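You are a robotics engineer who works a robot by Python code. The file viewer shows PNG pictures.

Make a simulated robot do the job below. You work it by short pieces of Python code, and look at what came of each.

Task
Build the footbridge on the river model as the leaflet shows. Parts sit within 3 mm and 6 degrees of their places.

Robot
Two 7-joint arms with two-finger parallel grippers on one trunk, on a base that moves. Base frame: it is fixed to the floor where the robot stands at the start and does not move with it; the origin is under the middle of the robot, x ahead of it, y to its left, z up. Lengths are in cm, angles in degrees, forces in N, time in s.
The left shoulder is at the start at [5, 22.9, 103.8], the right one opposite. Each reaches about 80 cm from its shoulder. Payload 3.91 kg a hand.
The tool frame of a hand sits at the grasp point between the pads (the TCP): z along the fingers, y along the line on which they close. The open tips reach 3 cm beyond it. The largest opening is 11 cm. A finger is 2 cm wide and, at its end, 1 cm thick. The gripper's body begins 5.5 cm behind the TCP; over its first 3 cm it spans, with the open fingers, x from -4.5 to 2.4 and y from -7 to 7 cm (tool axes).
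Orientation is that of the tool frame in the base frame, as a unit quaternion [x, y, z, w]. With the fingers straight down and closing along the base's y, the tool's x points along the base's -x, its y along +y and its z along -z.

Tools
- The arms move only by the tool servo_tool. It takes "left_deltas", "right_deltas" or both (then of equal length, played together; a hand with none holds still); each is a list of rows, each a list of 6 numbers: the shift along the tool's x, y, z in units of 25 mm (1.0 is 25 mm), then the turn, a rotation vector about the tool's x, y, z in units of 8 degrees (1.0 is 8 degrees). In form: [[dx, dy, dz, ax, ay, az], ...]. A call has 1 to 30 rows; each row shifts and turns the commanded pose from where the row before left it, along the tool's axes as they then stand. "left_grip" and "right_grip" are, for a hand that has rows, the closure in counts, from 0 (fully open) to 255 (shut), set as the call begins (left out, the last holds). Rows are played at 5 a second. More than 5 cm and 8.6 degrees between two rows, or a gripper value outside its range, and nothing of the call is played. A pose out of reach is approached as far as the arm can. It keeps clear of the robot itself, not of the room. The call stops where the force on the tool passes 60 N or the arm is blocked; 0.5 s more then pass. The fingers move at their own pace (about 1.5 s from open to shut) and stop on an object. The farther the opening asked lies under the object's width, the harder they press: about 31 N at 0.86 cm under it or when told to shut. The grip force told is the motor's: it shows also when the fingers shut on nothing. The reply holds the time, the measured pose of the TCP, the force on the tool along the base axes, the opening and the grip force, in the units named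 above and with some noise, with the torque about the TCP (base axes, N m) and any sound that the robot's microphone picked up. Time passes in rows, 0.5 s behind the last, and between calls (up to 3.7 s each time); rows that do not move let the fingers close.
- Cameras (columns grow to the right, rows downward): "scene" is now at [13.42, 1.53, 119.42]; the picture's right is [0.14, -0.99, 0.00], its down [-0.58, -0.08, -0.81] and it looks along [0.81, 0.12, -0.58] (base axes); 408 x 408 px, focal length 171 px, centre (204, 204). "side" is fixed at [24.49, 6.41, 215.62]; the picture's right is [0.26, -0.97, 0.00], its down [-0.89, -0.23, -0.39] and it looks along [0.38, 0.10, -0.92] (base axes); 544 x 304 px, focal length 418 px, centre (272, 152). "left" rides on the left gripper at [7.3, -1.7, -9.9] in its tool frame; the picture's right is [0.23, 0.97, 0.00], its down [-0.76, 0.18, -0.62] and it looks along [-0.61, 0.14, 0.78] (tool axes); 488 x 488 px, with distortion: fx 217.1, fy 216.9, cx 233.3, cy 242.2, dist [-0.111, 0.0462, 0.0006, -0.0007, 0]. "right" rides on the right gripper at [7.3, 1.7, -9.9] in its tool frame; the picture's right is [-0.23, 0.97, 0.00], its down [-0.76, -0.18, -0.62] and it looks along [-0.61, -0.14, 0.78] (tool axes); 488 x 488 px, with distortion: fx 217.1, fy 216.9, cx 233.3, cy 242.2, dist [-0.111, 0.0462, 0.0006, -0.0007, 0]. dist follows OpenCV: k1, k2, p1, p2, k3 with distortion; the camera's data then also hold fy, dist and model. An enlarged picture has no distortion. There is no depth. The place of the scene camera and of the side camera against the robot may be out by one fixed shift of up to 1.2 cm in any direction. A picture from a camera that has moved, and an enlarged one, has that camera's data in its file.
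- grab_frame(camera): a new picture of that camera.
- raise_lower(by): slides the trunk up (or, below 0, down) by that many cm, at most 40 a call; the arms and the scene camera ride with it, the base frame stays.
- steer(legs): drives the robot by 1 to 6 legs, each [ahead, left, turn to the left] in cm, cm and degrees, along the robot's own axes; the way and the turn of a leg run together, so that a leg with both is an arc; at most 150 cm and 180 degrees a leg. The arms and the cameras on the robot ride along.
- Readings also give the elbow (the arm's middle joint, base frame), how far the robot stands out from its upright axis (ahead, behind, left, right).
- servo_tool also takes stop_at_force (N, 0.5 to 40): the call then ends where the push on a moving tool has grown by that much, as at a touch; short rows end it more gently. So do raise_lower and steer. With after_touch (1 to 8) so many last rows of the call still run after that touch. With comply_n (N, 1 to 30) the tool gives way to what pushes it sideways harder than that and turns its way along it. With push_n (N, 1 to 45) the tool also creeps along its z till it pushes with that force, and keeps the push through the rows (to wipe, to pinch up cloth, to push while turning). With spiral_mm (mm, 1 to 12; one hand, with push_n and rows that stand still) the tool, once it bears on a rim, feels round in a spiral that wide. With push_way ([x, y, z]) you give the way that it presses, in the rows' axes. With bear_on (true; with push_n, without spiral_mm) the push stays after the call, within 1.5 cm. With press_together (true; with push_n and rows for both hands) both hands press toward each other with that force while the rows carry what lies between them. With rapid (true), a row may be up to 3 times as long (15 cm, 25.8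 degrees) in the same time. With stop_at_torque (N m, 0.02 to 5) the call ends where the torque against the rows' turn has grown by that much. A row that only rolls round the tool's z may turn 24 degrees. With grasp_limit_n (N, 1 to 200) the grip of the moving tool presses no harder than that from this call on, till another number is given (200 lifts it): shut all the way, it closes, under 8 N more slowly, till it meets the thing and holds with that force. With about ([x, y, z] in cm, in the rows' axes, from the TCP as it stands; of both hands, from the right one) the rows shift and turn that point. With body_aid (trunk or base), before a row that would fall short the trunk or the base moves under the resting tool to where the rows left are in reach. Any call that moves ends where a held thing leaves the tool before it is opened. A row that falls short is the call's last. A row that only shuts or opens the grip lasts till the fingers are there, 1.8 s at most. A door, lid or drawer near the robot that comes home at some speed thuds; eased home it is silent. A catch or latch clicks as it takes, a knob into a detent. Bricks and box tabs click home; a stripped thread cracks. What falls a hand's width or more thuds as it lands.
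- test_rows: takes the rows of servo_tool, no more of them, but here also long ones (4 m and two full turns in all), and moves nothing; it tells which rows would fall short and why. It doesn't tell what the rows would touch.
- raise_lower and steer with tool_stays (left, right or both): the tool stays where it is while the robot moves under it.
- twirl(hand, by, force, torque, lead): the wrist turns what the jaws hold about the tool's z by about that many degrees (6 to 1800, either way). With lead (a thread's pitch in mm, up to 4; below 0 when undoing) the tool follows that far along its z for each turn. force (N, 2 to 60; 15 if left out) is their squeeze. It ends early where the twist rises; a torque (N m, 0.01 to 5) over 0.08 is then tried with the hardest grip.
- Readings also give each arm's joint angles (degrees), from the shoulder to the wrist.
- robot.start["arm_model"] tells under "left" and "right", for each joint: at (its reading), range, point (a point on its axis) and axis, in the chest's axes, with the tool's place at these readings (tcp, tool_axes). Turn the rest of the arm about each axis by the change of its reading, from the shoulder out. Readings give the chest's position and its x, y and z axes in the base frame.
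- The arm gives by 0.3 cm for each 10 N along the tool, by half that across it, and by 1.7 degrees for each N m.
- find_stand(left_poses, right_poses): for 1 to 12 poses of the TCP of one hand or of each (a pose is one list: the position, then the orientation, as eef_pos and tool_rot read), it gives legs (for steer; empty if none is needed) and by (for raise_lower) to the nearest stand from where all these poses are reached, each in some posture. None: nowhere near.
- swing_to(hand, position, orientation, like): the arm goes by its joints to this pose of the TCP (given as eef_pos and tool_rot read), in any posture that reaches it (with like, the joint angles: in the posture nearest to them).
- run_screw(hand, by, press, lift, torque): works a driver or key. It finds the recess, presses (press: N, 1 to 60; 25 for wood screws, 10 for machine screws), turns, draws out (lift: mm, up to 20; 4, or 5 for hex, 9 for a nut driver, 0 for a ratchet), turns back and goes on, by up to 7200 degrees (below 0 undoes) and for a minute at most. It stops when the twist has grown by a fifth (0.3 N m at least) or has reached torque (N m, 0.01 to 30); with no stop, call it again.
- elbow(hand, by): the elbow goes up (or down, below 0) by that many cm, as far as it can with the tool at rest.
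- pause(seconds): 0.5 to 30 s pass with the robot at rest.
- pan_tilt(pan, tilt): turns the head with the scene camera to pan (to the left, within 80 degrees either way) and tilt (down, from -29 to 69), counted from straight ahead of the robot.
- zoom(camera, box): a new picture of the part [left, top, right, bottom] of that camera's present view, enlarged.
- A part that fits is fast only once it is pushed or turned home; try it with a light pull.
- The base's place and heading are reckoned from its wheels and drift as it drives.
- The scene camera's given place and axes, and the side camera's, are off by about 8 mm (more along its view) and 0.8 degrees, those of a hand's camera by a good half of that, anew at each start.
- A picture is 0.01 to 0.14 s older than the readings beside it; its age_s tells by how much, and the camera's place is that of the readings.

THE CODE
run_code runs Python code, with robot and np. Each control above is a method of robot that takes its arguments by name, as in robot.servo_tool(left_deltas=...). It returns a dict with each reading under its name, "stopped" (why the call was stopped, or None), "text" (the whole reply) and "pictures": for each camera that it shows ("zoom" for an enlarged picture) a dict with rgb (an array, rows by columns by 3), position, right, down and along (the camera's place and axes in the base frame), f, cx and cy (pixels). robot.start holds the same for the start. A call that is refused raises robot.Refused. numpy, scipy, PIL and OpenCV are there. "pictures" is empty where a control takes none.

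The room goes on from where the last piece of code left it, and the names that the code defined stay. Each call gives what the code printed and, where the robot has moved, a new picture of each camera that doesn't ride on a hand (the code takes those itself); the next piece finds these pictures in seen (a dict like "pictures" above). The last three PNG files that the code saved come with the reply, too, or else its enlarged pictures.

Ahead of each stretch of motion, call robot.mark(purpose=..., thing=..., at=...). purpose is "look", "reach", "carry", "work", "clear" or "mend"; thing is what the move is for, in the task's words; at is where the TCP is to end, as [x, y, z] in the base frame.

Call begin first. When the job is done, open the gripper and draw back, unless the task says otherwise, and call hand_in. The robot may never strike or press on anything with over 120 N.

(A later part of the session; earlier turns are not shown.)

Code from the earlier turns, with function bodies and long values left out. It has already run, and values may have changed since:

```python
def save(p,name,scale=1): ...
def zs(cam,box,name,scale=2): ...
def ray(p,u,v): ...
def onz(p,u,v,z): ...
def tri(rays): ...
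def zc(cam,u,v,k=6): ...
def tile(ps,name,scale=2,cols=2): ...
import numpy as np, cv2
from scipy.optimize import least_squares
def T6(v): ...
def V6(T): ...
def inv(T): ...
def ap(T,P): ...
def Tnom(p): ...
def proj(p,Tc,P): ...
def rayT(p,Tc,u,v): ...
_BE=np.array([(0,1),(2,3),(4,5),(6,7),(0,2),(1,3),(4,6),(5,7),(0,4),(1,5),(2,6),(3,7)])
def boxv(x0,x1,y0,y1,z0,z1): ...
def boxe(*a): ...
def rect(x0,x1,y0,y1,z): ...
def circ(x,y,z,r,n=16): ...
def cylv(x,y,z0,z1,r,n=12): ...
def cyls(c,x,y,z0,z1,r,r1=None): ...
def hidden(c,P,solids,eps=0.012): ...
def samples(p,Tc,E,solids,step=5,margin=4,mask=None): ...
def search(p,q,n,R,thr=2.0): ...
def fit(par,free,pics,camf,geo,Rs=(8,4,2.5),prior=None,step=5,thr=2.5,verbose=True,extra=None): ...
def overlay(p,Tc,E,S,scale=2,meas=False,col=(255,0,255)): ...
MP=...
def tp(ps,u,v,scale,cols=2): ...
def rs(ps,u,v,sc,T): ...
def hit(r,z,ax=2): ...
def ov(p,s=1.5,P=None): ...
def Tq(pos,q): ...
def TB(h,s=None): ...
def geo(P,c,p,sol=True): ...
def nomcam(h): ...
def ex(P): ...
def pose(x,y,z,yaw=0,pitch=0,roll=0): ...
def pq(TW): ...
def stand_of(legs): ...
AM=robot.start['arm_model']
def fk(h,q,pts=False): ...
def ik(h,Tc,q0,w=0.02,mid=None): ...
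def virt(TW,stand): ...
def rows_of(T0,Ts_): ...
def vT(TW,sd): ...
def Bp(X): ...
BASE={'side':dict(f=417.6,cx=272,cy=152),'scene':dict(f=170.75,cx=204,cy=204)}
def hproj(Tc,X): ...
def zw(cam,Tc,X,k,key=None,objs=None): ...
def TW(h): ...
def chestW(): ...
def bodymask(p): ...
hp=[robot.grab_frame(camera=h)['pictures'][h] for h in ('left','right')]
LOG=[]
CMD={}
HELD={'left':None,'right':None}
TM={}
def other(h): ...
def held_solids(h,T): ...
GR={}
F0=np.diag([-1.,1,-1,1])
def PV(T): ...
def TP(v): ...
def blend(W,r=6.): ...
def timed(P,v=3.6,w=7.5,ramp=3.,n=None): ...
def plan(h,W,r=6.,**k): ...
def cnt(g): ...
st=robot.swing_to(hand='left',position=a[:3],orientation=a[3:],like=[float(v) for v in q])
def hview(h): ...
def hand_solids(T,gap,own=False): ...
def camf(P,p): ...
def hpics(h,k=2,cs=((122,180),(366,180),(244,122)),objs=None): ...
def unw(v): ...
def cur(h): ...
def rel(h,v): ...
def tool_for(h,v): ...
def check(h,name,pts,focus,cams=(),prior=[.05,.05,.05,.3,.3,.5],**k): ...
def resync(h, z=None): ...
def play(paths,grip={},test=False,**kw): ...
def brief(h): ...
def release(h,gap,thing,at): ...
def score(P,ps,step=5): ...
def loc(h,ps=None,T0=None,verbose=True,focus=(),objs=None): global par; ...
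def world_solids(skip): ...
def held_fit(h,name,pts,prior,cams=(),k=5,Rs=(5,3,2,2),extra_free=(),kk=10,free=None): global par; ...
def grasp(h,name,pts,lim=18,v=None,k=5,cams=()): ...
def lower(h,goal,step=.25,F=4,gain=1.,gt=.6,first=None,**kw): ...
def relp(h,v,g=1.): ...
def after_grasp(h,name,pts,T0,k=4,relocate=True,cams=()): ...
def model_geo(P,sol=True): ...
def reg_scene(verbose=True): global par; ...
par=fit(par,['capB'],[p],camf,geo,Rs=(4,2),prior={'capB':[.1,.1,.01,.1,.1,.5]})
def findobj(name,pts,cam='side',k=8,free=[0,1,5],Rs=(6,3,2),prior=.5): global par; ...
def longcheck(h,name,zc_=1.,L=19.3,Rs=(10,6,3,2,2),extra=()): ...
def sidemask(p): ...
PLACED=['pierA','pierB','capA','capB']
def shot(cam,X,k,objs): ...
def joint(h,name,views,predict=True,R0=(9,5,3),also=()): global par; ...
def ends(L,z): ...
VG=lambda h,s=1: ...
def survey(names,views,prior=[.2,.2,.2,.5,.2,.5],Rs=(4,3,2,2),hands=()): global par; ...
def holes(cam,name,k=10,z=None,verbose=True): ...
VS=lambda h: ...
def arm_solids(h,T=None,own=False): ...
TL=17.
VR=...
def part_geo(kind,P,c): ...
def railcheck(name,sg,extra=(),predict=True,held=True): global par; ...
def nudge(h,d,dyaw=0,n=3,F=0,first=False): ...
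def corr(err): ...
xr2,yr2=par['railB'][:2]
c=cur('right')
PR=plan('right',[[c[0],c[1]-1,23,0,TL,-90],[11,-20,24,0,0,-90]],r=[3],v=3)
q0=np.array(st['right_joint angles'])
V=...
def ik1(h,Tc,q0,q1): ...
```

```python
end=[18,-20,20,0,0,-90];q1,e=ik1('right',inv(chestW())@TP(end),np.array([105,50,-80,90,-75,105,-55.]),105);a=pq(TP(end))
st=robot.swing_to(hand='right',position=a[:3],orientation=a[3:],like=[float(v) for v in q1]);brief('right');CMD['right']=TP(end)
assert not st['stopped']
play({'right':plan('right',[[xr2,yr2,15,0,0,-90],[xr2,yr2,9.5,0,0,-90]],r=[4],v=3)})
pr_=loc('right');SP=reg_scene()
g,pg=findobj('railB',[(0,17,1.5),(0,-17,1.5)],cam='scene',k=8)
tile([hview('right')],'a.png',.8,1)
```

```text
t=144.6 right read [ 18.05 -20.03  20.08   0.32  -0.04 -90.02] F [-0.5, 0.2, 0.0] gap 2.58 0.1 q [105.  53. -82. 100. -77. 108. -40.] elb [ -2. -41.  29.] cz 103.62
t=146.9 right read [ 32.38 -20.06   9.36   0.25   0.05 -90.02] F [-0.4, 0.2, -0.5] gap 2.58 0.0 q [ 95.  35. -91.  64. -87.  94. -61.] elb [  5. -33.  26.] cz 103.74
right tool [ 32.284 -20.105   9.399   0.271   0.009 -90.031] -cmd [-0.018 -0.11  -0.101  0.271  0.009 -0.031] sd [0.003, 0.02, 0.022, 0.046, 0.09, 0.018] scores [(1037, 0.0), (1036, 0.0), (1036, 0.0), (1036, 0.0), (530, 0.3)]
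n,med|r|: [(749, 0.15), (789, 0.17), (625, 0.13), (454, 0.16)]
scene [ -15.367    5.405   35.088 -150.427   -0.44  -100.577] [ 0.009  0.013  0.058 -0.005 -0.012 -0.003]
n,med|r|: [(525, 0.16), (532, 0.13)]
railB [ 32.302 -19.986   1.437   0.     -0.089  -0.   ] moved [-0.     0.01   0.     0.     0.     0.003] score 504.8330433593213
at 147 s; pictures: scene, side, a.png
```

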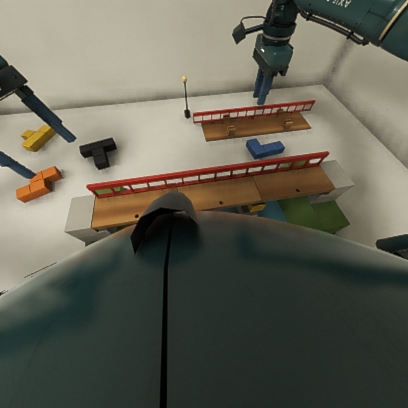

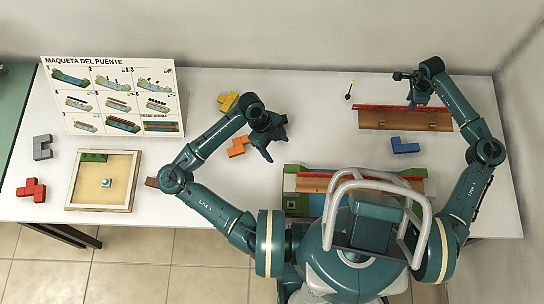

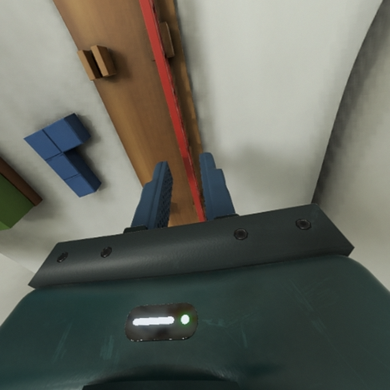

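```python
gr=relp('right',[xr2,yr2,6.0,0,0,-90]);gr[3]=-.12
play({'right':plan('right',[gr],v=1.1)})
pr_=loc('right');d=V6(F0@inv(TM['right'])@T6(par['railB'])@T6([0,0,2.7,0,0,0]));print(d)
g,pg=findobj('railB',[(0,17,1.5),(0,-17,1.5)],cam='scene',k=8)
assert abs(d[1])<.15 and LOG[-1]['sd'][0]<.02 and np.abs(g-par['railB']).max()<.2
T0=TM['right'].copy()
play({'right':[cur('right')]},grip={'right':0},grasp_limit_n=26)
HELD['right']='railB';assert .4<st['right_finger_gap']<.7
SP=reg_scene(False);g,pg=findobj('railB',[(0,17,1.5),(0,-17,1.5)],cam='scene',k=8);GR['right']=inv(T0)@T6(g);print(V6(F0@GR['right']))
goal=tool_for('right',[-2.34,-.05,12.75,0,0,0])+[-.03,.03,.08,0,0,.05];c=cur('right');print(goal)
PR=plan('right',[[*c[:2],11,c[3],0,c[5]],[c[0]-8,c[1]+3,23,0,0,c[5]],[*goal[:2],23,*goal[3:]],goal],r=[1.5,6,2.7],v=2.6)
robot.mark(purpose='carry',thing='second railing',at=Bp(tool_for('right',[-2.3,0,11.2,0,0,0])))
play({'right':PR})
G,V,err=railcheck('railB',-1);GR['right']=G
tile([ov(V[i],1.) for i in (2,3,4,6)],'a.png',.8,4)
```

```text
t=148.6 right read [ 32.26 -19.94   5.92   0.32  -0.04 -90.02] F [-0.6, 0.1, 0.0] gap 2.58 0.1 q [ 92.  35. -92.  65. -88.  90. -60.] elb [  5. -33.  25.] cz 103.74
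right tool [ 32.254 -19.962   6.032   0.334  -0.174 -90.016] -cmd [-0.066 -0.076 -0.068  0.454 -0.174 -0.032] sd [0.002, 0.019, 0.017, 0.034, 0.093, 0.017] scores [(1410, 0.0), (1407, 0.0), (1407, 0.0), (1406, 0.0), (1367, 0.03)]
[ 0.028  0.033 -1.895  0.174  0.245 90.013]
n,med|r|: [(527, 0.16), (528, 0.16)]
railB [ 32.303 -19.981   1.437   0.     -0.089   0.004] moved [0.001 0.014 0.    0.    0.    0.007] score 494.95119968417146
t=149.8 right read [ 32.27 -19.94   5.92  -0.25  -0.05 -90.18] F [0.4, -0.7, 0.2] gap 0.48 30.0 q [ 92.  35. -91.  64. -88.  91. -60.] elb [  5. -33.  25.] cz 103.74
  >> left_mean force: [-0.2, -0.08, 0.17]
  >> right_mean force: [0.15, 0.07, 0.03]
n,med|r|: [(526, 0.22), (525, 0.2)]
railB [ 32.277 -19.994   1.437   0.     -0.089  -0.023] moved [-0.025  0.001  0.     0.     0.    -0.02 ] score 474.19734370576833
[ 0.018 -0.004 -4.595  0.174  0.245 89.993]
[ -2.385   0.012  17.425   0.245  -0.174 -89.943]
t=155.1 right read [ -2.41   0.03  17.62   0.14  -0.18 -90.18] F [-0.4, 1.0, -0.7] gap 0.48 30.4 q [118.  28. -84. 132. -59.  87.  15.] elb [  4. -29.  37.] cz 103.68
n,med|r|: [(1116, 0.24), (375, 0.3), (549, 0.52), (1811, 0.32), (484, 0.28), (559, 0.56), (2807, 0.23), (288, 0.37), (903, 0.19), (198, 0.26), (491, 0.16), (257, 0.17), (1657, 0.18), (1887, 0.16), (830, 0.24), (434, 0.22), (679, 0.26)]
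railB [-2.368 -0.184 12.871 -0.189 -0.326 -0.047] in hand [ 0.079  0.027 -4.563 -0.041 -0.308 89.961] tool-cmd [-0.011 -0.105  0.009 -0.227  0.027 -0.067]
pin-hole
 [[-0.019 -0.143  0.88 ]
 [ 0.003 -0.172  0.886]
 [-0.045 -0.118  0.963]] slabs [array([-0.028, 13.314]), array([-0.07 , -0.015]), array([ -0.028, -13.428])]
at 155 s; pictures: scene, side, a.png
```

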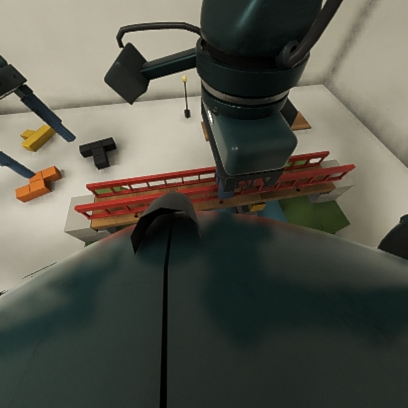

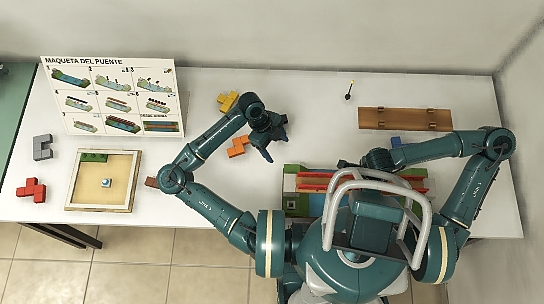

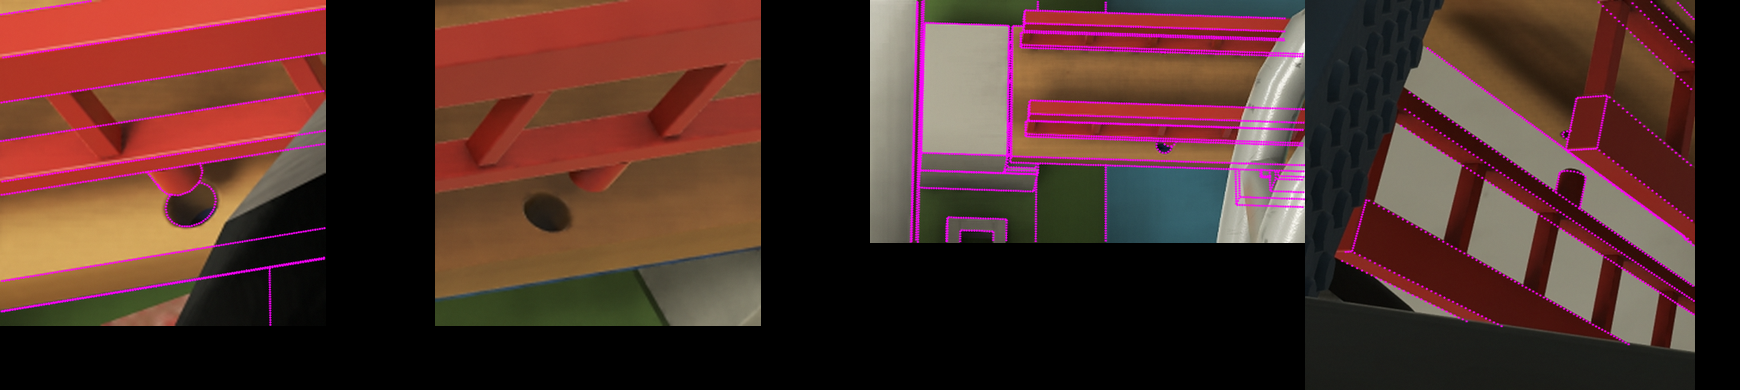

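```python
def railcheck(name,sg,extra=(),predict=True):
    global par
    h='right';pl=loc('left',verbose=False);ps=loc(h,verbose=False);SP=reg_scene(False)
    if predict: par[name]=V6(TM[h]@GR[h])
    ob=['model']+[o for o in PLACED if o!=name]+[name];To=T6(par[name])
    V=[shot(c,ap(To,X),k,[name]) for c,X,k in VR];WS=world_solids([name])
    for p in V:
        if p['cam']=='scene':p['occ']=[]
        p['occ0']=p['occ'];p['occ']=p['occ']+WS
    par=fit(par,[name],V,camf,geo,Rs=(9,5,3),prior={name:[.1,.1,.1,.3,.1,.3]},step=3,verbose=False)
    for p in V:p['objs']=ob;p['occ']=p['occ0']
    sl=['slabA','slabB','slabC']
    par=fit(par,[name,'scene','Tright','Tleft',('side',[0,1])]+[(s,[0,1]) for s in sl[::2]]+list(extra),V+SP+ps+pl,camf,geo,Rs=(3,2,2),prior={name:[.2,.2,.2,.5,.3,.5],'scene':[.1]*3+[.02]*3,'Tright':.05,'Tleft':.05,'side':.02,**{s:.05 for s in sl}},step=4,verbose=False)
    To=T6(par[name]);G=inv(TM[h])@To
    err=np.array([ap(To,[0,s*par['rp'],-par['rpl']])-ap(T6(par[n]),[sg*2.3,0,1.5]) for s,n in zip((1,0,-1),sl)])
    print(name,par[name],'in hand',V6(F0@G),'tool-cmd',unw(PV(TM[h]))-cur(h));print('pin-hole\n',err,'slabs',[par[s][:2] for s in sl])
    return G,V,err
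par['slabB'][:2]=[-.057,-.055]
G,V,err=railcheck('railB',-1,predict=False);GR['right']=G;d,dy=corr(err)
nudge('right',[*(d*.8),-.62],dy*.5)
G,V,err=railcheck('railB',-1);GR['right']=G
if np.linalg.norm(err[:,:2],axis=1).max()<.075:
    d,dy=corr(err);nudge('right',[*(d*.5),-.52],dy*.3,n=4,F=3)
    G,V,err=railcheck('railB',-1)
    if st['stopped']: resync('right')
tile([V[i] for i in (2,3,6)],'a.png',.8,3)
```

```text
railB [-2.374 -0.188 12.871 -0.199 -0.262 -0.075] in hand [ 0.079  0.021 -4.564 -0.051 -0.243 89.936] tool-cmd [-0.011 -0.11   0.01  -0.226  0.026 -0.069]
pin-hole
 [[-0.016 -0.134  0.877]
 [-0.018 -0.137  0.886]
 [-0.049 -0.131  0.966]] slabs [array([-0.032, 13.301]), array([-0.057, -0.055]), array([ -0.038, -13.42 ])]
t=156.0 right read [ -2.45   0.15  16.97  -0.02  -0.16 -90.18] F [-0.1, 0.5, -0.7] gap 0.48 29.9 q [117.  27. -85. 133. -60.  86.  15.] elb [  4. -29.  37.] cz 103.68
railB [-2.387 -0.096 12.305 -0.152 -0.257 -0.058] in hand [ 0.086  0.021 -4.566 -0.036 -0.257 89.949] tool-cmd [-0.049 -0.12   0.066 -0.245  0.057 -0.101]
pin-hole
 [[-0.033 -0.04   0.323]
 [-0.03  -0.044  0.321]
 [-0.057 -0.05   0.39 ]] slabs [array([-0.032, 13.3  ]), array([-0.057, -0.055]), array([ -0.038, -13.408])]
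at 156 s; pictures: scene, side, a.png
```

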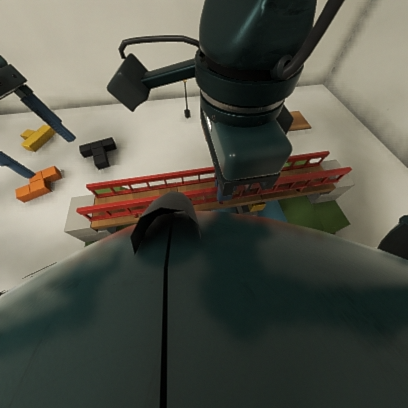

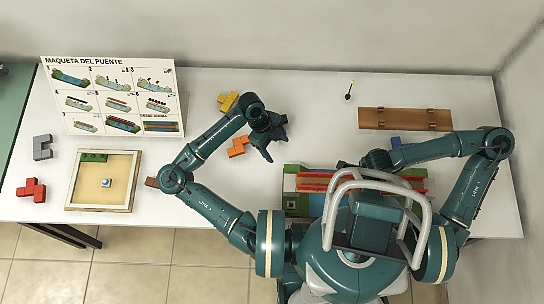

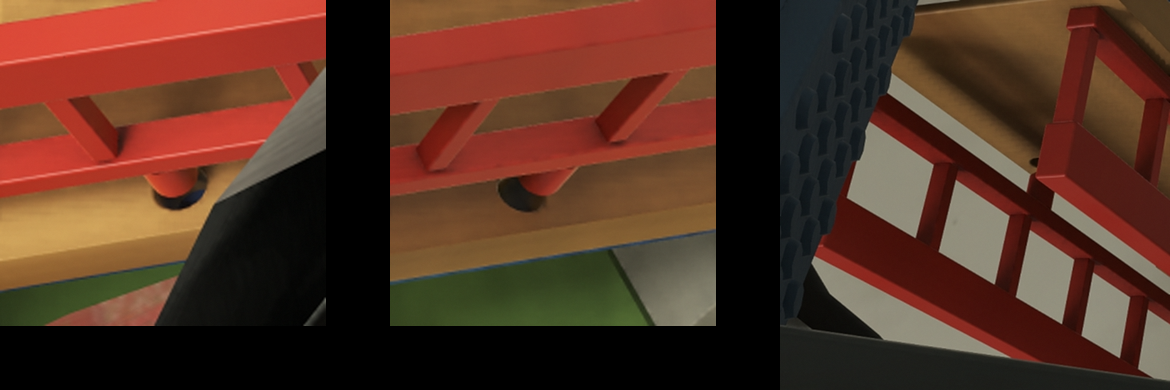

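```python
d,dy=corr(err);nudge('right',[*d,-.62],dy*.4,n=5,F=3)
G,V,err=railcheck('railB',-1);GR['right']=G
if st['stopped']: resync('right')
if not st['stopped'] and err[:,2].max()<-.12:
    nudge('right',[0,0,11.2-par['railB'][2]],0,n=3,F=6)
    G,V,err=railcheck('railB',-1)
    if st['stopped']: resync('right')
tile([V[i] for i in (0,1,2,3)],'a.png',.8,4)
```

```text
t=157.4 right read [ -2.3    0.07  16.19  -0.02  -0.16 -90.18] F [-0.3, 0.4, 0.2] gap 0.48 30.2 q [117.  27. -86. 133. -62.  86.  16.] elb [  4. -29.  37.] cz 103.68
railB [-2.302 -0.044 11.591 -0.151 -0.287 -0.048] in hand [ 0.079  0.026 -4.573 -0.014 -0.253 89.964] tool-cmd [-0.015 -0.118 -0.02  -0.212  0.038 -0.127]
pin-hole
 [[ 0.049  0.018 -0.391]
 [ 0.055  0.008 -0.393]
 [ 0.032 -0.025 -0.325]] slabs [array([-0.031, 13.294]), array([-0.057, -0.055]), array([ -0.04 , -13.381])]
t=158.3 right read [ -2.25   0.1   15.94   0.14  -0.18 -90.18] F [0.3, 0.5, -0.6] gap 0.48 30.1 q [116.  27. -86. 133. -62.  85.  16.] elb [  4. -29.  37.] cz 103.68
railB [-2.303 -0.038 11.297 -0.131 -0.313 -0.045] in hand [ 0.08   0.024 -4.571 -0.029 -0.253 89.947] tool-cmd [-0.016 -0.114  0.074 -0.185  0.072 -0.107]
pin-hole
 [[ 0.046  0.022 -0.681]
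 [ 0.055  0.014 -0.688]
 [ 0.034 -0.012 -0.624]] slabs [array([-0.029, 13.295]), array([-0.057, -0.055]), array([ -0.041, -13.388])]
at 158 s; pictures: scene, side, a.png
```

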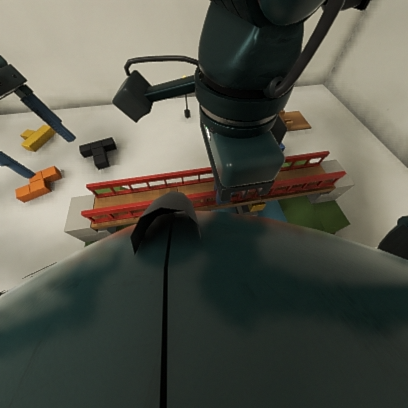

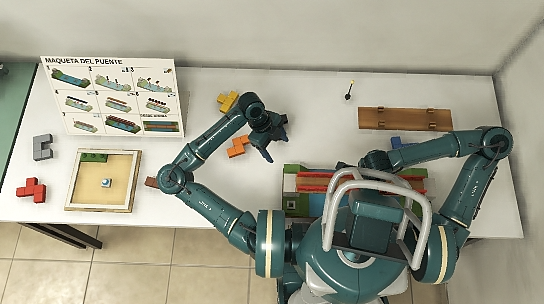

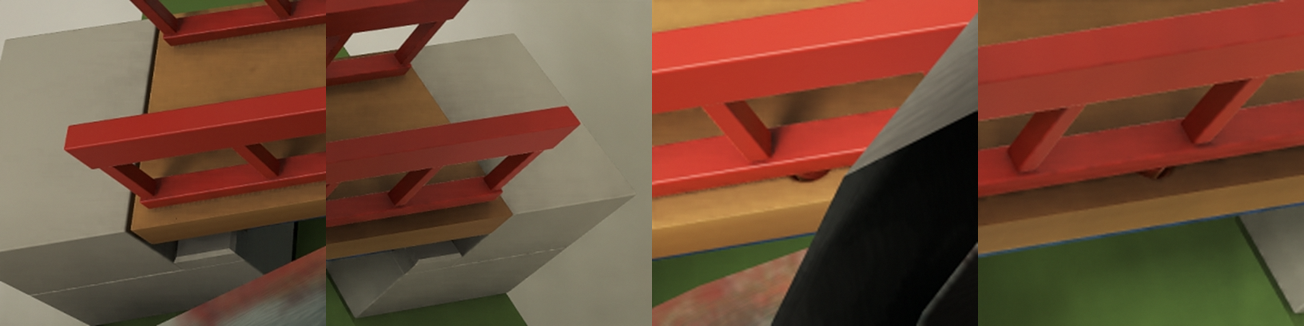

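```python
release('right',2.2,'second railing',[12,-22,24]);PLACED.append('railB')
c=cur('right')
play({'right':plan('right',[[*c[:2],23.5,0,0,-90],[13,-21,23,0,0,-90]],r=[3],v=3)});TM['right']=TW('right')
V=survey(['railB','railA'],[('scene',(0,y,12.5),6) for y in (17,-17,-5)]+[('side',(0,15,12),8),('side',(0,-18,12),8),('left',(0,16,12),6)],prior=[.2,.2,.1,.3,2,.5],hands=['left'],Rs=(6,4,2,2))
print('drum front',hit(rayT(BASE['side'],T6(par['side']),270,209),26))
g,pg=findobj('lampA',[(0,0,4)],k=12);g2,pg2=findobj('lampA',[(0,0,4)],cam='scene',k=12)
xl,yl,_,_,_,al=par['lampA'];PSI=-134+90+al
def lampT(x,y,z,psi,back=0): return unw(PV(TP([x,y,z+7.2,0,-35,psi])@T6([0,0,-1.6-back,0,0,0])))
W_=[lampT(xl,yl,0,PSI,6),lampT(xl,yl,0,PSI),lampT(xl-1,yl+1,10,PSI),lampT(14,22,12,-70),lampT(0,29,10,-120),lampT(-6,25,6+2.5,-134),lampT(-6,21.2,8,-134),lampT(-6,21.2,5.9,-134),lampT(-6,21.2,5.9,-134,8)]
print(np.array(W_).round(1));play({'left':W_},test=True)
for w in W_[4:]: print(ik('left',inv(chestW())@TP(w),np.array([95,70,-70,130,120,-95,-70.]))[0].round())
tile([ov(V[0],1.1),ov(V[1],1.1)],'a.png',.9,2)
```

```text
t=159.1 right read [ -2.25   0.09  15.92   0.     0.   -90.18] F [-1.0, 0.4, 0.7] gap 2.18 0.0 q [116.  27. -86. 133. -62.  85.  16.] elb [  4. -29.  37.] cz 103.68
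  >> left_mean force: [-0.33, 0.11, -0.15]
  >> right_mean force: [-0.06, 0.01, -0.21]
t=162.3 right read [ 12.97 -21.08  23.01   0.     0.   -90.18] F [-0.4, -0.8, -0.3] gap 2.18 0.1 q [115.  59. -87. 108. -69. 109. -37.] elb [ -6. -42.  31.] cz 103.73
n,med|r|: [(1336, 0.14), (1559, 0.23), (1788, 0.21), (1737, 0.32), (630, 0.3), (1168, 0.38), (1274, 0.15), (1492, 0.19), (1064, 0.14), (90, 0.32), (903, 0.24), (442, 0.24), (685, 0.23)]
side shift [0.01  0.001]
railB [-2.296 -0.029 11.251 -0.024 -0.037 -0.047]
railA [ 2.252 -0.012 11.242  0.011 -0.063  0.061]
drum front [-12.721  27.6    26.   ]
n,med|r|: [(200, 0.11)]
lampA [37.589  0.732  0.     0.     0.    29.062] moved [-0.027  0.015  0.     0.     0.    -0.05 ] score 99.0482915247616
n,med|r|: [(326, 0.27)]
lampA [37.559  0.731  0.     0.     0.    29.13 ] moved [-0.057  0.015  0.     0.     0.     0.018] score 144.84183534085767
[[  33.4    1.8   13.4    0.   -35.   -14.9]
 [  36.7    1.     8.5    0.   -35.   -14.9]
 [  35.7    2.    18.5    0.   -35.   -14.9]
 [  13.7   22.9   20.5   -0.   -35.   -70. ]
 [   0.5   29.8   18.5    0.   -35.  -120. ]
 [  -5.4   25.7   17.     0.   -35.  -134. ]
 [  -5.4   21.9   16.5    0.   -35.  -134. ]
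 [  -5.4   21.9   14.4    0.   -35.  -134. ]
 [  -2.2   25.2   21.     0.   -35.  -134. ]]
9 rows: every row is in reach
[ 86.  80. -63. 127. 137. -95. -64.]
[ 89.  76. -67. 138. 139. -91. -65.]
[ 82.  66. -60. 140. 135. -88. -55.]
[ 85.  69. -68. 141. 132. -84. -59.]
[ 90.  68. -61. 129. 142. -97. -61.]
at 162 s; pictures: scene, side, a.png
```

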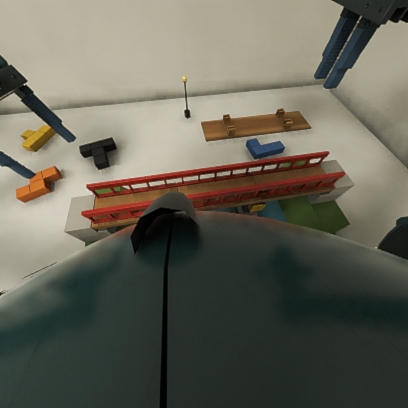

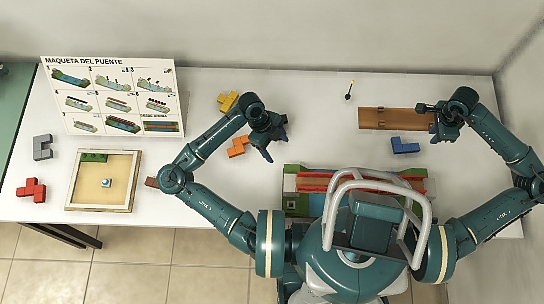

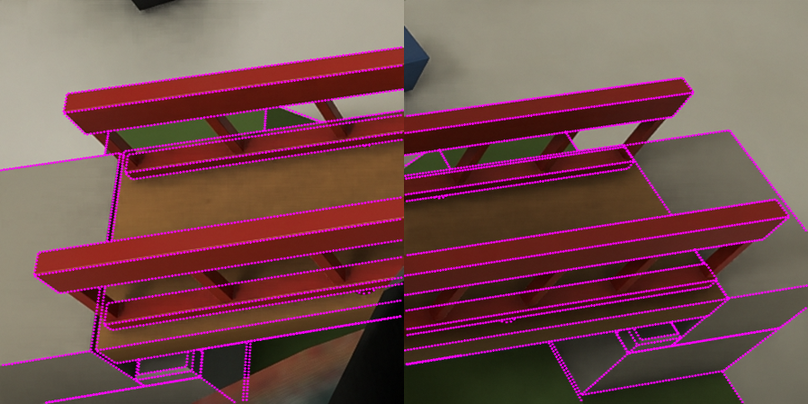

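```python
xl=37.59;par['lampA'][0]=xl
OBST=[(-3,3,-23.9,23.9,0,11.25),(-2.65,2.6,-19.7,19.7,0,14.45),(-8.5,8.5,15,24,0,5.9)]
def clear(h,P,gap,lamp=None):
    s=-1.7 if h=='left' else 1.7;I=np.eye(4)
    Bx=hand_solids(I,gap)+[boxv(5.7,10.1,s-1.9,s+1.9,-13.3,-8.8)]
    if lamp is not None:Bx+=[ap(lamp,boxv(-.7,.7,-.7,.7,0,12))]
    Q=np.concatenate([(b[_BE[:,0]]*(1-t)+b[_BE[:,1]]*t) for b in Bx for t in np.linspace(0,1,9)]);o=[]
    for v in P:
        X=ap(TP(v),Q);o.append(min(np.linalg.norm(np.maximum(np.maximum(np.array(b[0::2])-X,X-np.array(b[1::2])),0),axis=1).min() for b in OBST))
    return np.round(o,1)
PL=plan('left',[lampT(xl,yl,0,PSI,11),lampT(xl,yl,0,PSI,5)],r=[4],v=3)
print(clear('left',PL,7.6))
robot.mark(purpose='reach',thing='lamp',at=Bp(lampT(xl,yl,0,PSI)))
play({'left':PL},grip={'left':3.2})
pl=loc('left',focus=[(xl,yl,3)]);SP=reg_scene(False);g2,pg2=findobj('lampA',[(0,0,4)],cam='scene',k=12)
tile([hview('left'),ov(pl[-1],1)],'a.png',.9,2)
```

```text
[ 5.1  4.7  5.   5.8  7.2  8.4  9.2  9.9 10.8 11.2 11.2 11.5 12.  12.7 13.4 14.3 14.8 15.2 15.4]
t=166.5 left read [ 34.14   1.74  12.61  -0.08 -35.17 -14.54] F [0.3, -0.1, 0.2] gap 3.35 0.1 q [ 93.   8. -86.  74.  63. -74.  54.] elb [10. 31. 25.] cz 103.64
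left tool [ 33.962   1.723  12.524  -0.006 -35.109 -14.547] -cmd [ 0.031  0.034 -0.082 -0.006 -0.109  0.342] sd [0.042, 0.011, 0.037, 0.045, 0.096, 0.097] scores [(335, 0.0), (335, 0.01), (335, 0.01), (335, 0.01), (335, 0.01)]
n,med|r|: [(189, 0.26)]
lampA [37.568  0.731  0.     0.     0.    29.084] moved [-0.022  0.014  0.     0.     0.    -0.027] score 76.69244421260746
at 166 s; pictures: scene, side, a.png
```

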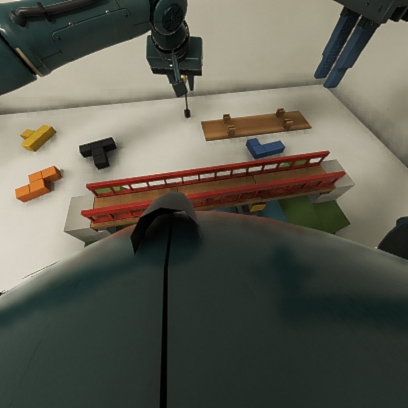

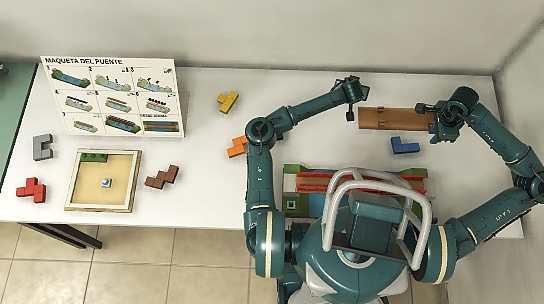

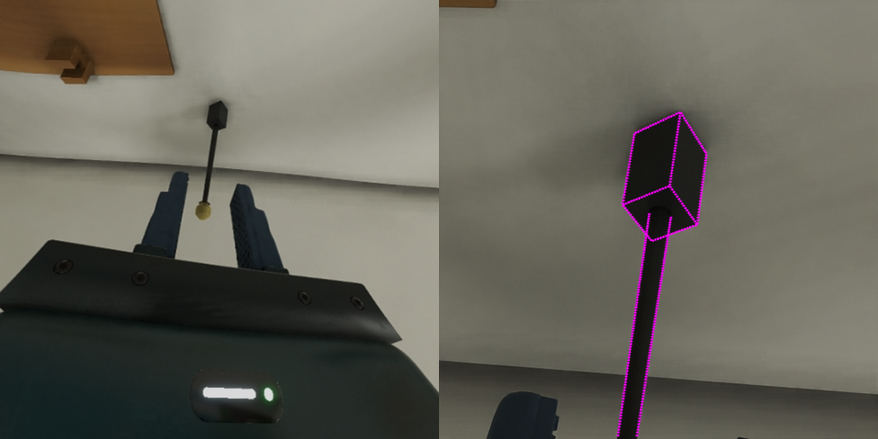

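```python
gl=relp('left',lampT(xl,yl,0,PSI))
play({'left':plan('left',[gl],v=1.2)})
pl=loc('left',focus=[(xl,yl,2),(xl,yl,8)]);d=V6(F0@inv(TM['left'])@T6(par['lampA'])@T6([0,0,7.2,0,0,0]));print(d)
tile([hview('left'),ov(pl[-1],1)],'a.png',.9,2)
```

```text
t=168.4 left read [ 36.67   1.05   8.64  -0.18 -35.06 -14.63] F [0.1, 0.8, 0.0] gap 3.35 0.0 q [ 90.   4. -88.  64.  62. -68.  51.] elb [10. 29. 24.] cz 103.62
left tool [ 36.777   0.96    8.519  -0.074 -34.942 -14.626] -cmd [ 0.104  0.042 -0.074 -0.074  0.058  0.433] sd [0.026, 0.004, 0.021, 0.034, 0.094, 0.093] scores [(435, 0.0), (435, 0.0), (435, 0.0), (434, 0.0), (434, 0.0)]
[-0.06  -0.029 -1.567 25.836 24.388 49.436]
at 168 s; pictures: scene, side, a.png
```

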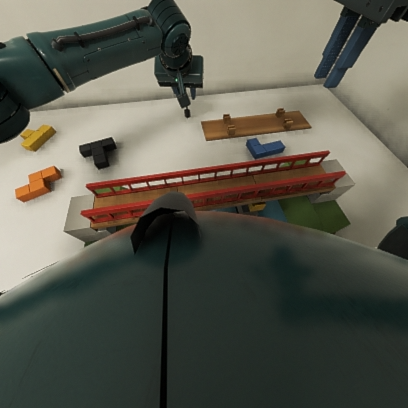

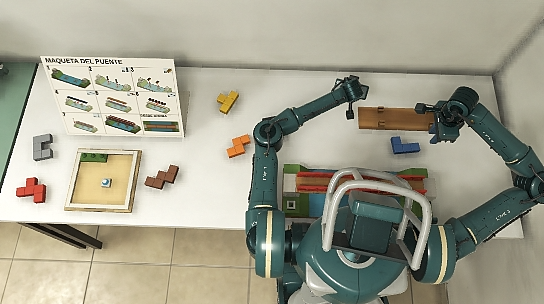

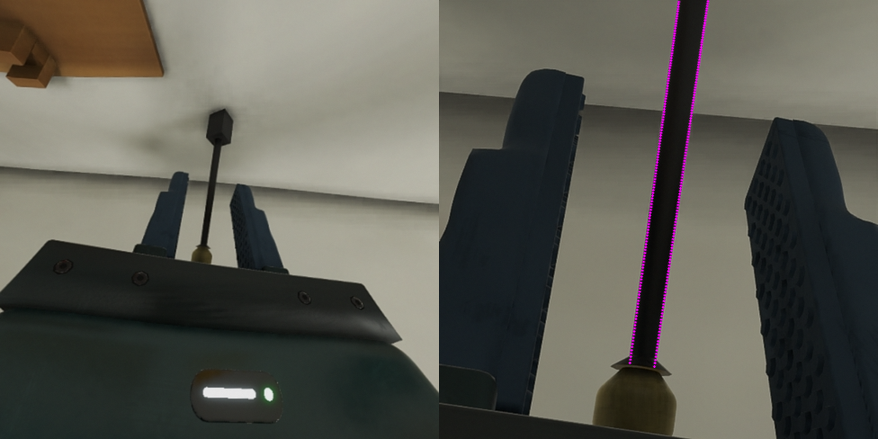

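```python
T0=TM['left'].copy()
play({'left':[cur('left')]},grip={'left':0},grasp_limit_n=18)
a=after_grasp('left','lampA',[(0,0,1.4),(0,0,4.5)],T0,k=7,relocate=False)
def lamp_at(x,y,z,yaw): return tool_for('left',[x,y,z,0,0,yaw])
sx,sy=par['lx'],par['ly'];goal=lamp_at(sx,sy,7.85,-90)+[-.12,.05,.06,0,0,-.25]
PL=plan('left',[lamp_at(xl-1,yl+.5,13,al),lamp_at(14,29,13.5,-35),lamp_at(sx-.1,28.5,13,-88),lamp_at(sx-.12,sy+.05,11.5,-90.25),goal],r=[7,9,3.5,1.8],v=3.2)
print(len(PL),clear('left',PL,.5,GR['left']));play({'left':PL},test=True)
tile([hview('left'),ov(a[0],1)],'a.png',.9,2)
```

```text
t=170.5 left read [ 36.65   1.02   8.64  -0.09 -35.17 -14.9 ] F [0.1, -0.2, -0.4] gap 0.41 18.8 q [ 89.   4. -88.  64.  62. -68.  51.] elb [10. 29. 24.] cz 103.62
  >> left_mean force: [-0.05, 0.01, 0.22]
  >> right_mean force: [-0.02, -0.04, 0.01]
n,med|r|: [(495, 0.29), (383, 0.34)]
lampA [37.595  0.724  0.015 -0.773 -0.358 29.495] in hand [-4.173 -0.012 -7.459 25.148 23.898 49.643] [0.007, 0.001, 0.007, 0.069, 0.099, 0.091]
27 [17.6 17.7 18.  18.8 19.4 19.  17.8 16.5 15.3 14.3 14.3 14.2 13.1 11.4  9.8  8.8  7.7  5.9  4.4  4.3  4.2  4.2  3.   2.5  2.4  2.   1.7]
27 rows: every row is in reach
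at 171 s; pictures: scene, side, a.png
```

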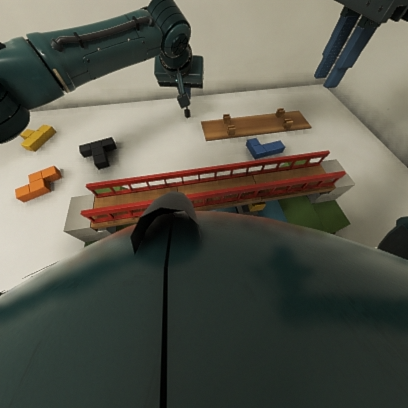

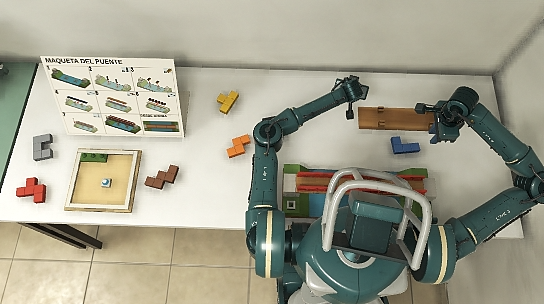

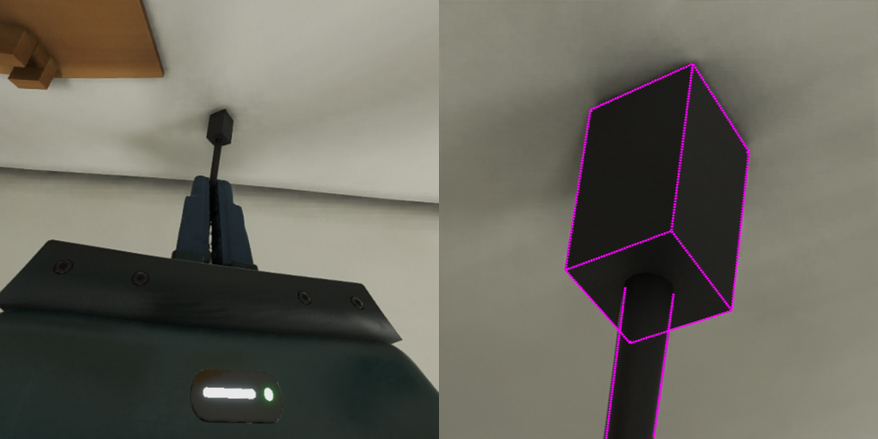

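```python
par['lampA'][3:5]=0
G,_=held_fit('left','lampA',[(0,0,1.4),(0,0,4.5)],[.1,.1,.02,.02,.02,1],k=7);GR['left']=G
goal=lamp_at(sx,sy,7.85,-90)+[-.12,.05,.06,0,0,-.25]
PL=plan('left',[lamp_at(xl-1,yl+.5,13,al),lamp_at(14,29,13.5,-35),lamp_at(sx-.1,28.5,13,-88),lamp_at(sx-.12,sy+.05,11.5,-90.25),goal],r=[7,9,3.5,1.8],v=3.2)
robot.mark(purpose='carry',thing='lamp',at=Bp(lamp_at(sx,sy,5.95,-90)))
play({'left':PL})
def lampcheck(predict=True):
    global par
    h='left';name='lampA';ps=loc(h,focus=[(sx,sy,7)])
    if predict:par[name]=V6(TM[h]@GR[h]);print('predicted',par[name]-[sx,sy,0,0,0,-90])
    ob=['model']+[o for o in PLACED if o!=name]+[name];To=T6(par[name])
    V=[shot('left',ap(To,(0,0,.6)),6,ob),shot('left',ap(To,(0,0,4)),6,ob),shot('side',ap(To,(0,0,.5)),24,ob)]
    V[2]['occ']=hand_solids(TM[h],st['left_finger_gap'])[:4];V[2].pop('_mask')
    P=fit(par,[name,'Tleft',('side',[0,1])],V+ps,camf,geo,Rs=(4,3,2),prior={name:[.1,.1,.1,.05,.05,.5],'Tleft':.05,'side':.01},step=3,thr=2)
    print('fitted',P[name]-[sx,sy,0,0,0,-90],list(fit.sd.values())[:6]);par=P
    return inv(TM[h])@T6(par[name]),V
G,V=lampcheck()
tile([hview('left'),ov(V[0],1),ov(V[2],1)],'a.png',1,3)
```

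```text
n,med|r|: [(501, 0.22), (382, 0.29)]
lampA [37.533  0.741  0.04  -0.008  0.011 29.301] in hand [-4.21  -0.012 -7.401 25.907 24.315 49.628] [0.008, 0.001, 0.006, 0.017, 0.018, 0.089]
t=176.2 left read [  -5.55   21.66   16.35    0.08  -35.12 -134.04] F [-0.4, 0.4, -0.2] gap 0.41 18.6 q [ 80.  66. -59. 140. 135. -88. -55.] elb [-7. 57. 22.] cz 103.65
left tool [  -5.445   21.721   16.288    0.258  -35.179 -133.95 ] -cmd [ 0.1   -0.083 -0.101  0.316 -0.235  0.236] sd [0.003, 0.003, 0.003, 0.016, 0.015, 0.015] scores [(1416, 0.0), (1416, 0.0), (1416, 0.0), (1411, 0.0), (780, 0.17)]
predicted [-0.015 -0.086  7.813  0.022 -0.349  0.168]
n,med|r|: [(1088, 0.27), (505, 0.24), (678, 0.54), (181, 0.4), (2174, 0.36), (1420, 0.34), (1217, 0.52)]
fitted [-0.037 -0.117  7.778 -0.055 -0.345  0.157] [0.003, 0.004, 0.005, 0.033, 0.039, 0.081]
at 176 s; pictures: scene, side, a.png
```

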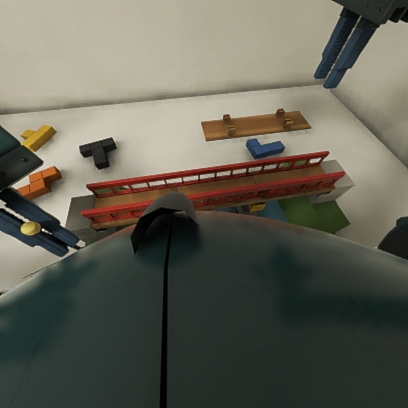

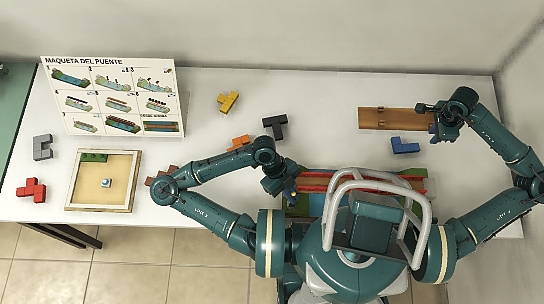

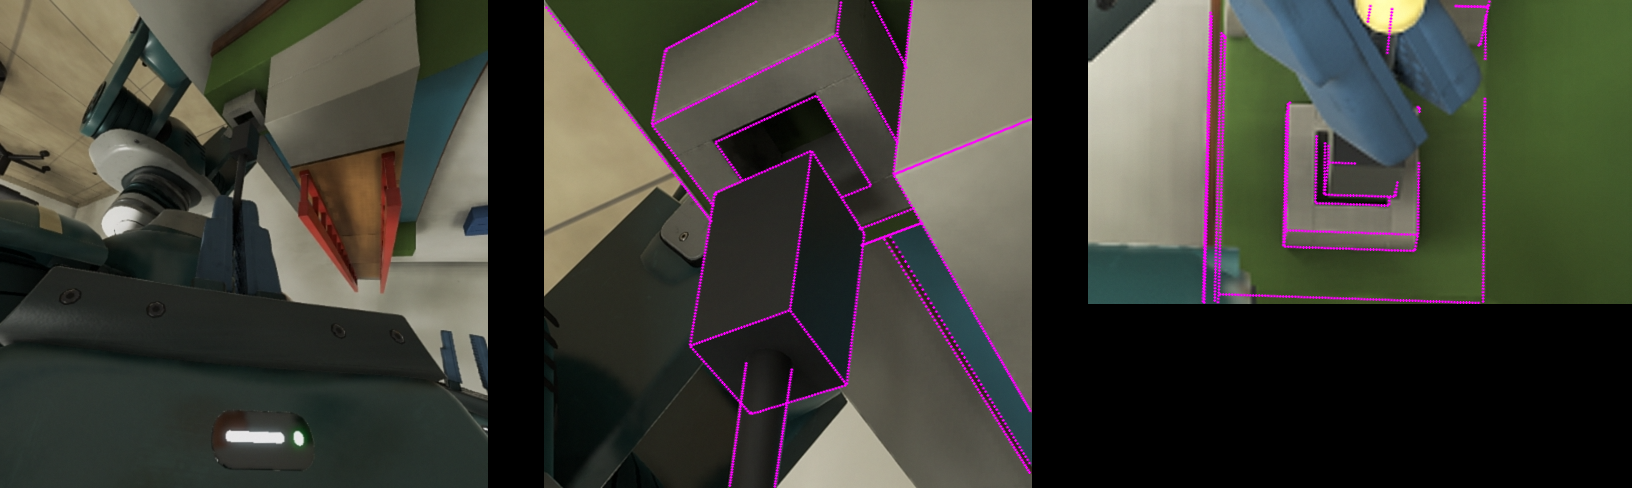

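```python
P=fit(par,['lx','ly','li','lo','lz'],[V[0],V[2]]+MP[:1]+MP[2:3],camf,geo,Rs=(4,3,2),step=3,prior={k:.05 for k in ('lx','ly','li','lo','lz')});print([round(P[k],3) for k in ('lx','ly','li','lo','lz')]);par=P;sx,sy=par['lx'],par['ly']
GR['left']=G;e=par['lampA'][:2]-[sx,sy]
nudge('left',[*(-e*.85),7.27-par['lampA'][2]],0,n=3)
G,V=lampcheck();GR['left']=G
tile([ov(V[0],1),V[2]],'a.png',1,2)
```

```text
n,med|r|: [(1141, 0.19), (656, 0.73), (1755, 0.27), (1506, 0.28)]
[np.float64(-6.003), np.float64(21.216), np.float64(0.743), np.float64(1.296), np.float64(7.103)]
t=177.1 left read [  -5.42   21.88   15.75    0.18  -35.2  -134.02] F [0.0, 0.3, -0.3] gap 0.41 19.0 q [ 79.  67. -59. 140. 134. -88. -56.] elb [-7. 57. 22.] cz 103.65
left tool [  -5.5     21.918   15.721    0.357  -35.173 -134.004] -cmd [ 0.028  0.001 -0.16   0.415 -0.229  0.182] sd [0.003, 0.003, 0.003, 0.016, 0.014, 0.014] scores [(1578, 0.0), (1576, 0.0), (1575, 0.0), (1575, 0.0), (1574, 0.0)]
predicted [-0.066  0.056  7.211  0.008 -0.397  0.16 ]
n,med|r|: [(1243, 0.26), (612, 0.32), (655, 0.53), (193, 0.32), (2226, 0.33), (1461, 0.3), (1174, 0.46)]
fitted [-0.073  0.044  7.204 -0.064 -0.402  0.152] [0.003, 0.004, 0.005, 0.032, 0.038, 0.086]
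at 177 s; pictures: scene, side, a.png
```

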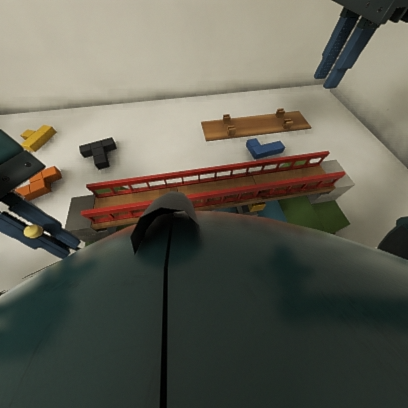

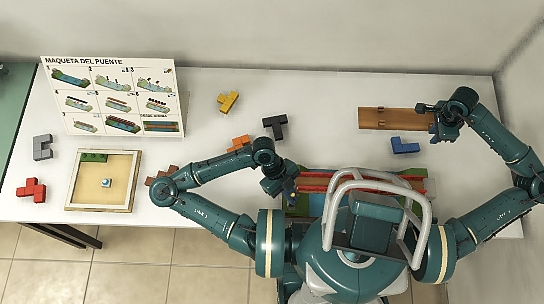

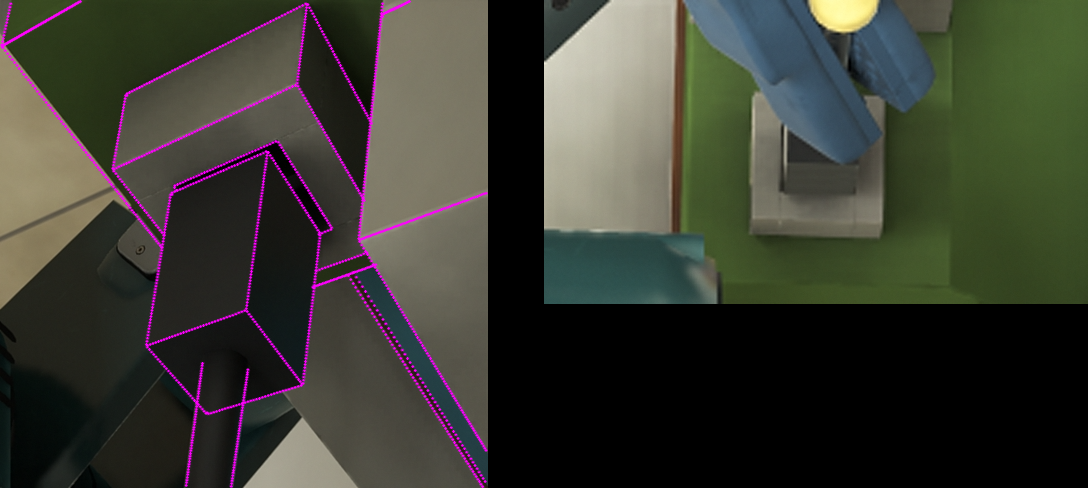

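```python
e=par['lampA'][:2]-[sx,sy]
nudge('left',[*(-e*.7),-.02],0,n=1)
G,V=lampcheck();GR['left']=G;e=par['lampA'][:2]-[sx,sy]
if np.abs(e).max()<.035:
    nudge('left',[*(-e*.4),-.35],0,n=3,F=2.5)
    G,V=lampcheck()
    if st['stopped']: resync('left')
tile([V[0],V[2]],'a.png',.9,2)
```

```text
t=177.5 left read [  -5.32   21.91   15.78    0.18  -35.2  -134.02] F [0.0, -0.3, -0.4] gap 0.41 19.2 q [ 79.  67. -59. 140. 134. -88. -56.] elb [-7. 57. 22.] cz 103.65
left tool [  -5.396   21.9     15.717    0.342  -35.16  -133.975] -cmd [ 0.081  0.014 -0.144  0.4   -0.216  0.212] sd [0.003, 0.003, 0.003, 0.016, 0.014, 0.014] scores [(1515, 0.0), (1515, 0.0), (1514, 0.0), (1513, 0.0), (1512, 0.0)]
predicted [ 0.031  0.029  7.2   -0.064 -0.384  0.173]
n,med|r|: [(1223, 0.28), (614, 0.3), (677, 0.56), (203, 0.32), (2191, 0.35), (1438, 0.32), (1160, 0.44)]
fitted [ 0.031  0.03   7.203 -0.128 -0.399  0.16 ] [0.003, 0.004, 0.005, 0.031, 0.038, 0.086]
t=178.5 left read [  -5.37   21.86   15.31    0.18  -35.2  -134.02] F [0.0, 1.3, 0.0] gap 0.41 18.8 q [ 79.  67. -59. 140. 133. -87. -56.] elb [-8. 57. 22.] cz 103.65
left tool [  -5.392   21.89    15.35     0.342  -35.189 -133.989] -cmd [ 0.097  0.016 -0.16   0.4   -0.245  0.197] sd [0.003, 0.003, 0.003, 0.016, 0.015, 0.015] scores [(1456, 0.0), (1456, 0.0), (1456, 0.0), (1456, 0.0), (1455, 0.0)]
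predicted [ 0.032  0.017  6.837 -0.148 -0.42   0.146]
n,med|r|: [(1231, 0.26), (635, 0.29), (626, 0.5), (218, 0.33), (2119, 0.33), (1358, 0.33), (1132, 0.49)]
fitted [ 0.055  0.05   6.869 -0.13  -0.395  0.136] [0.005, 0.007, 0.007, 0.034, 0.04, 0.088]
at 178 s; pictures: scene, side, a.png
```

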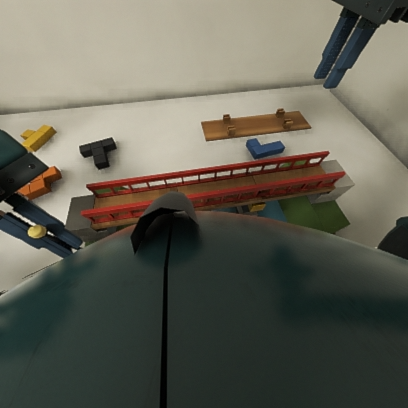

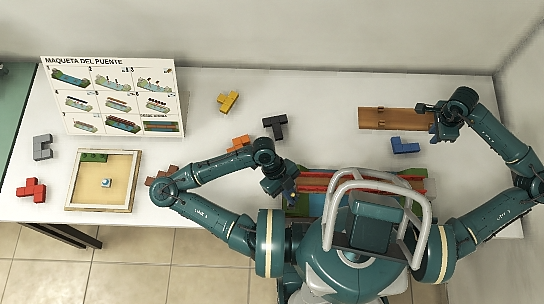

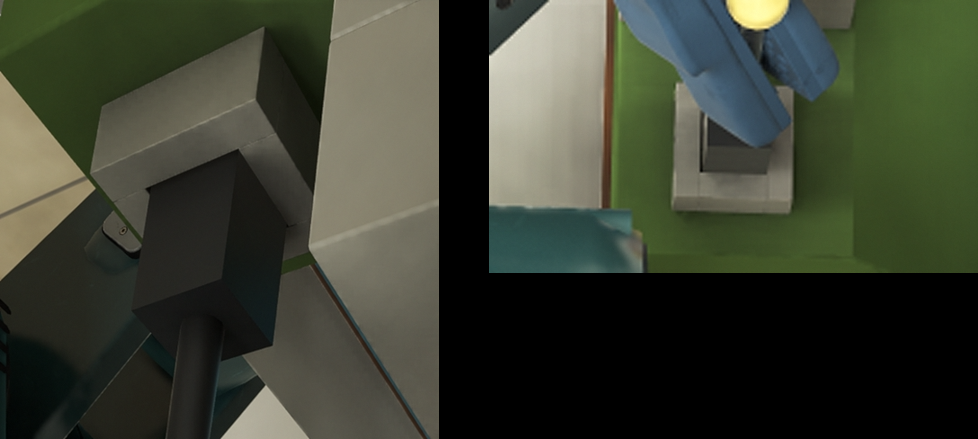

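```python
nudge('left',[-.01,-.005,5.9-6.84],0,n=4,F=4)
G,V=lampcheck()
if st['stopped']: resync('left')
print(clear('left',[unw(PV(TM['left']))],2.0))
tile([V[0],V[2]],'a.png',.8,2)
```

```text
t=180.1 left read [  -5.37   21.8    14.57    0.08  -35.12 -134.04] F [0.5, 0.9, 0.9] gap 0.41 19.0 q [ 78.  67. -60. 141. 132. -87. -57.] elb [-8. 57. 22.] cz 103.65
  >> stopped in row 4 (left hand): the force on the tool changed by as much as was asked; the commanded pose now lies on the row's line, as far along as the tool got
left tool [  -5.403   21.861   14.557    0.32   -35.046 -133.959] -cmd [-0.033  0.066 -0.009  0.239  0.075  0.086] sd [0.002, 0.003, 0.003, 0.016, 0.017, 0.015] scores [(1391, 0.0), (1391, 0.0), (1391, 0.0), (1391, 0.0), (1389, 0.0)]
predicted [ 0.034  0.006  6.042 -0.062 -0.305  0.163]
n,med|r|: [(1139, 0.35), (618, 0.28), (588, 0.52), (262, 0.36), (2046, 0.28), (1297, 0.32), (1027, 0.46)]
fitted [ 0.044  0.031  6.062 -0.089 -0.256  0.18 ] [0.005, 0.007, 0.007, 0.035, 0.041, 0.119]
[0.7]
at 180 s; pictures: scene, side, a.png
```

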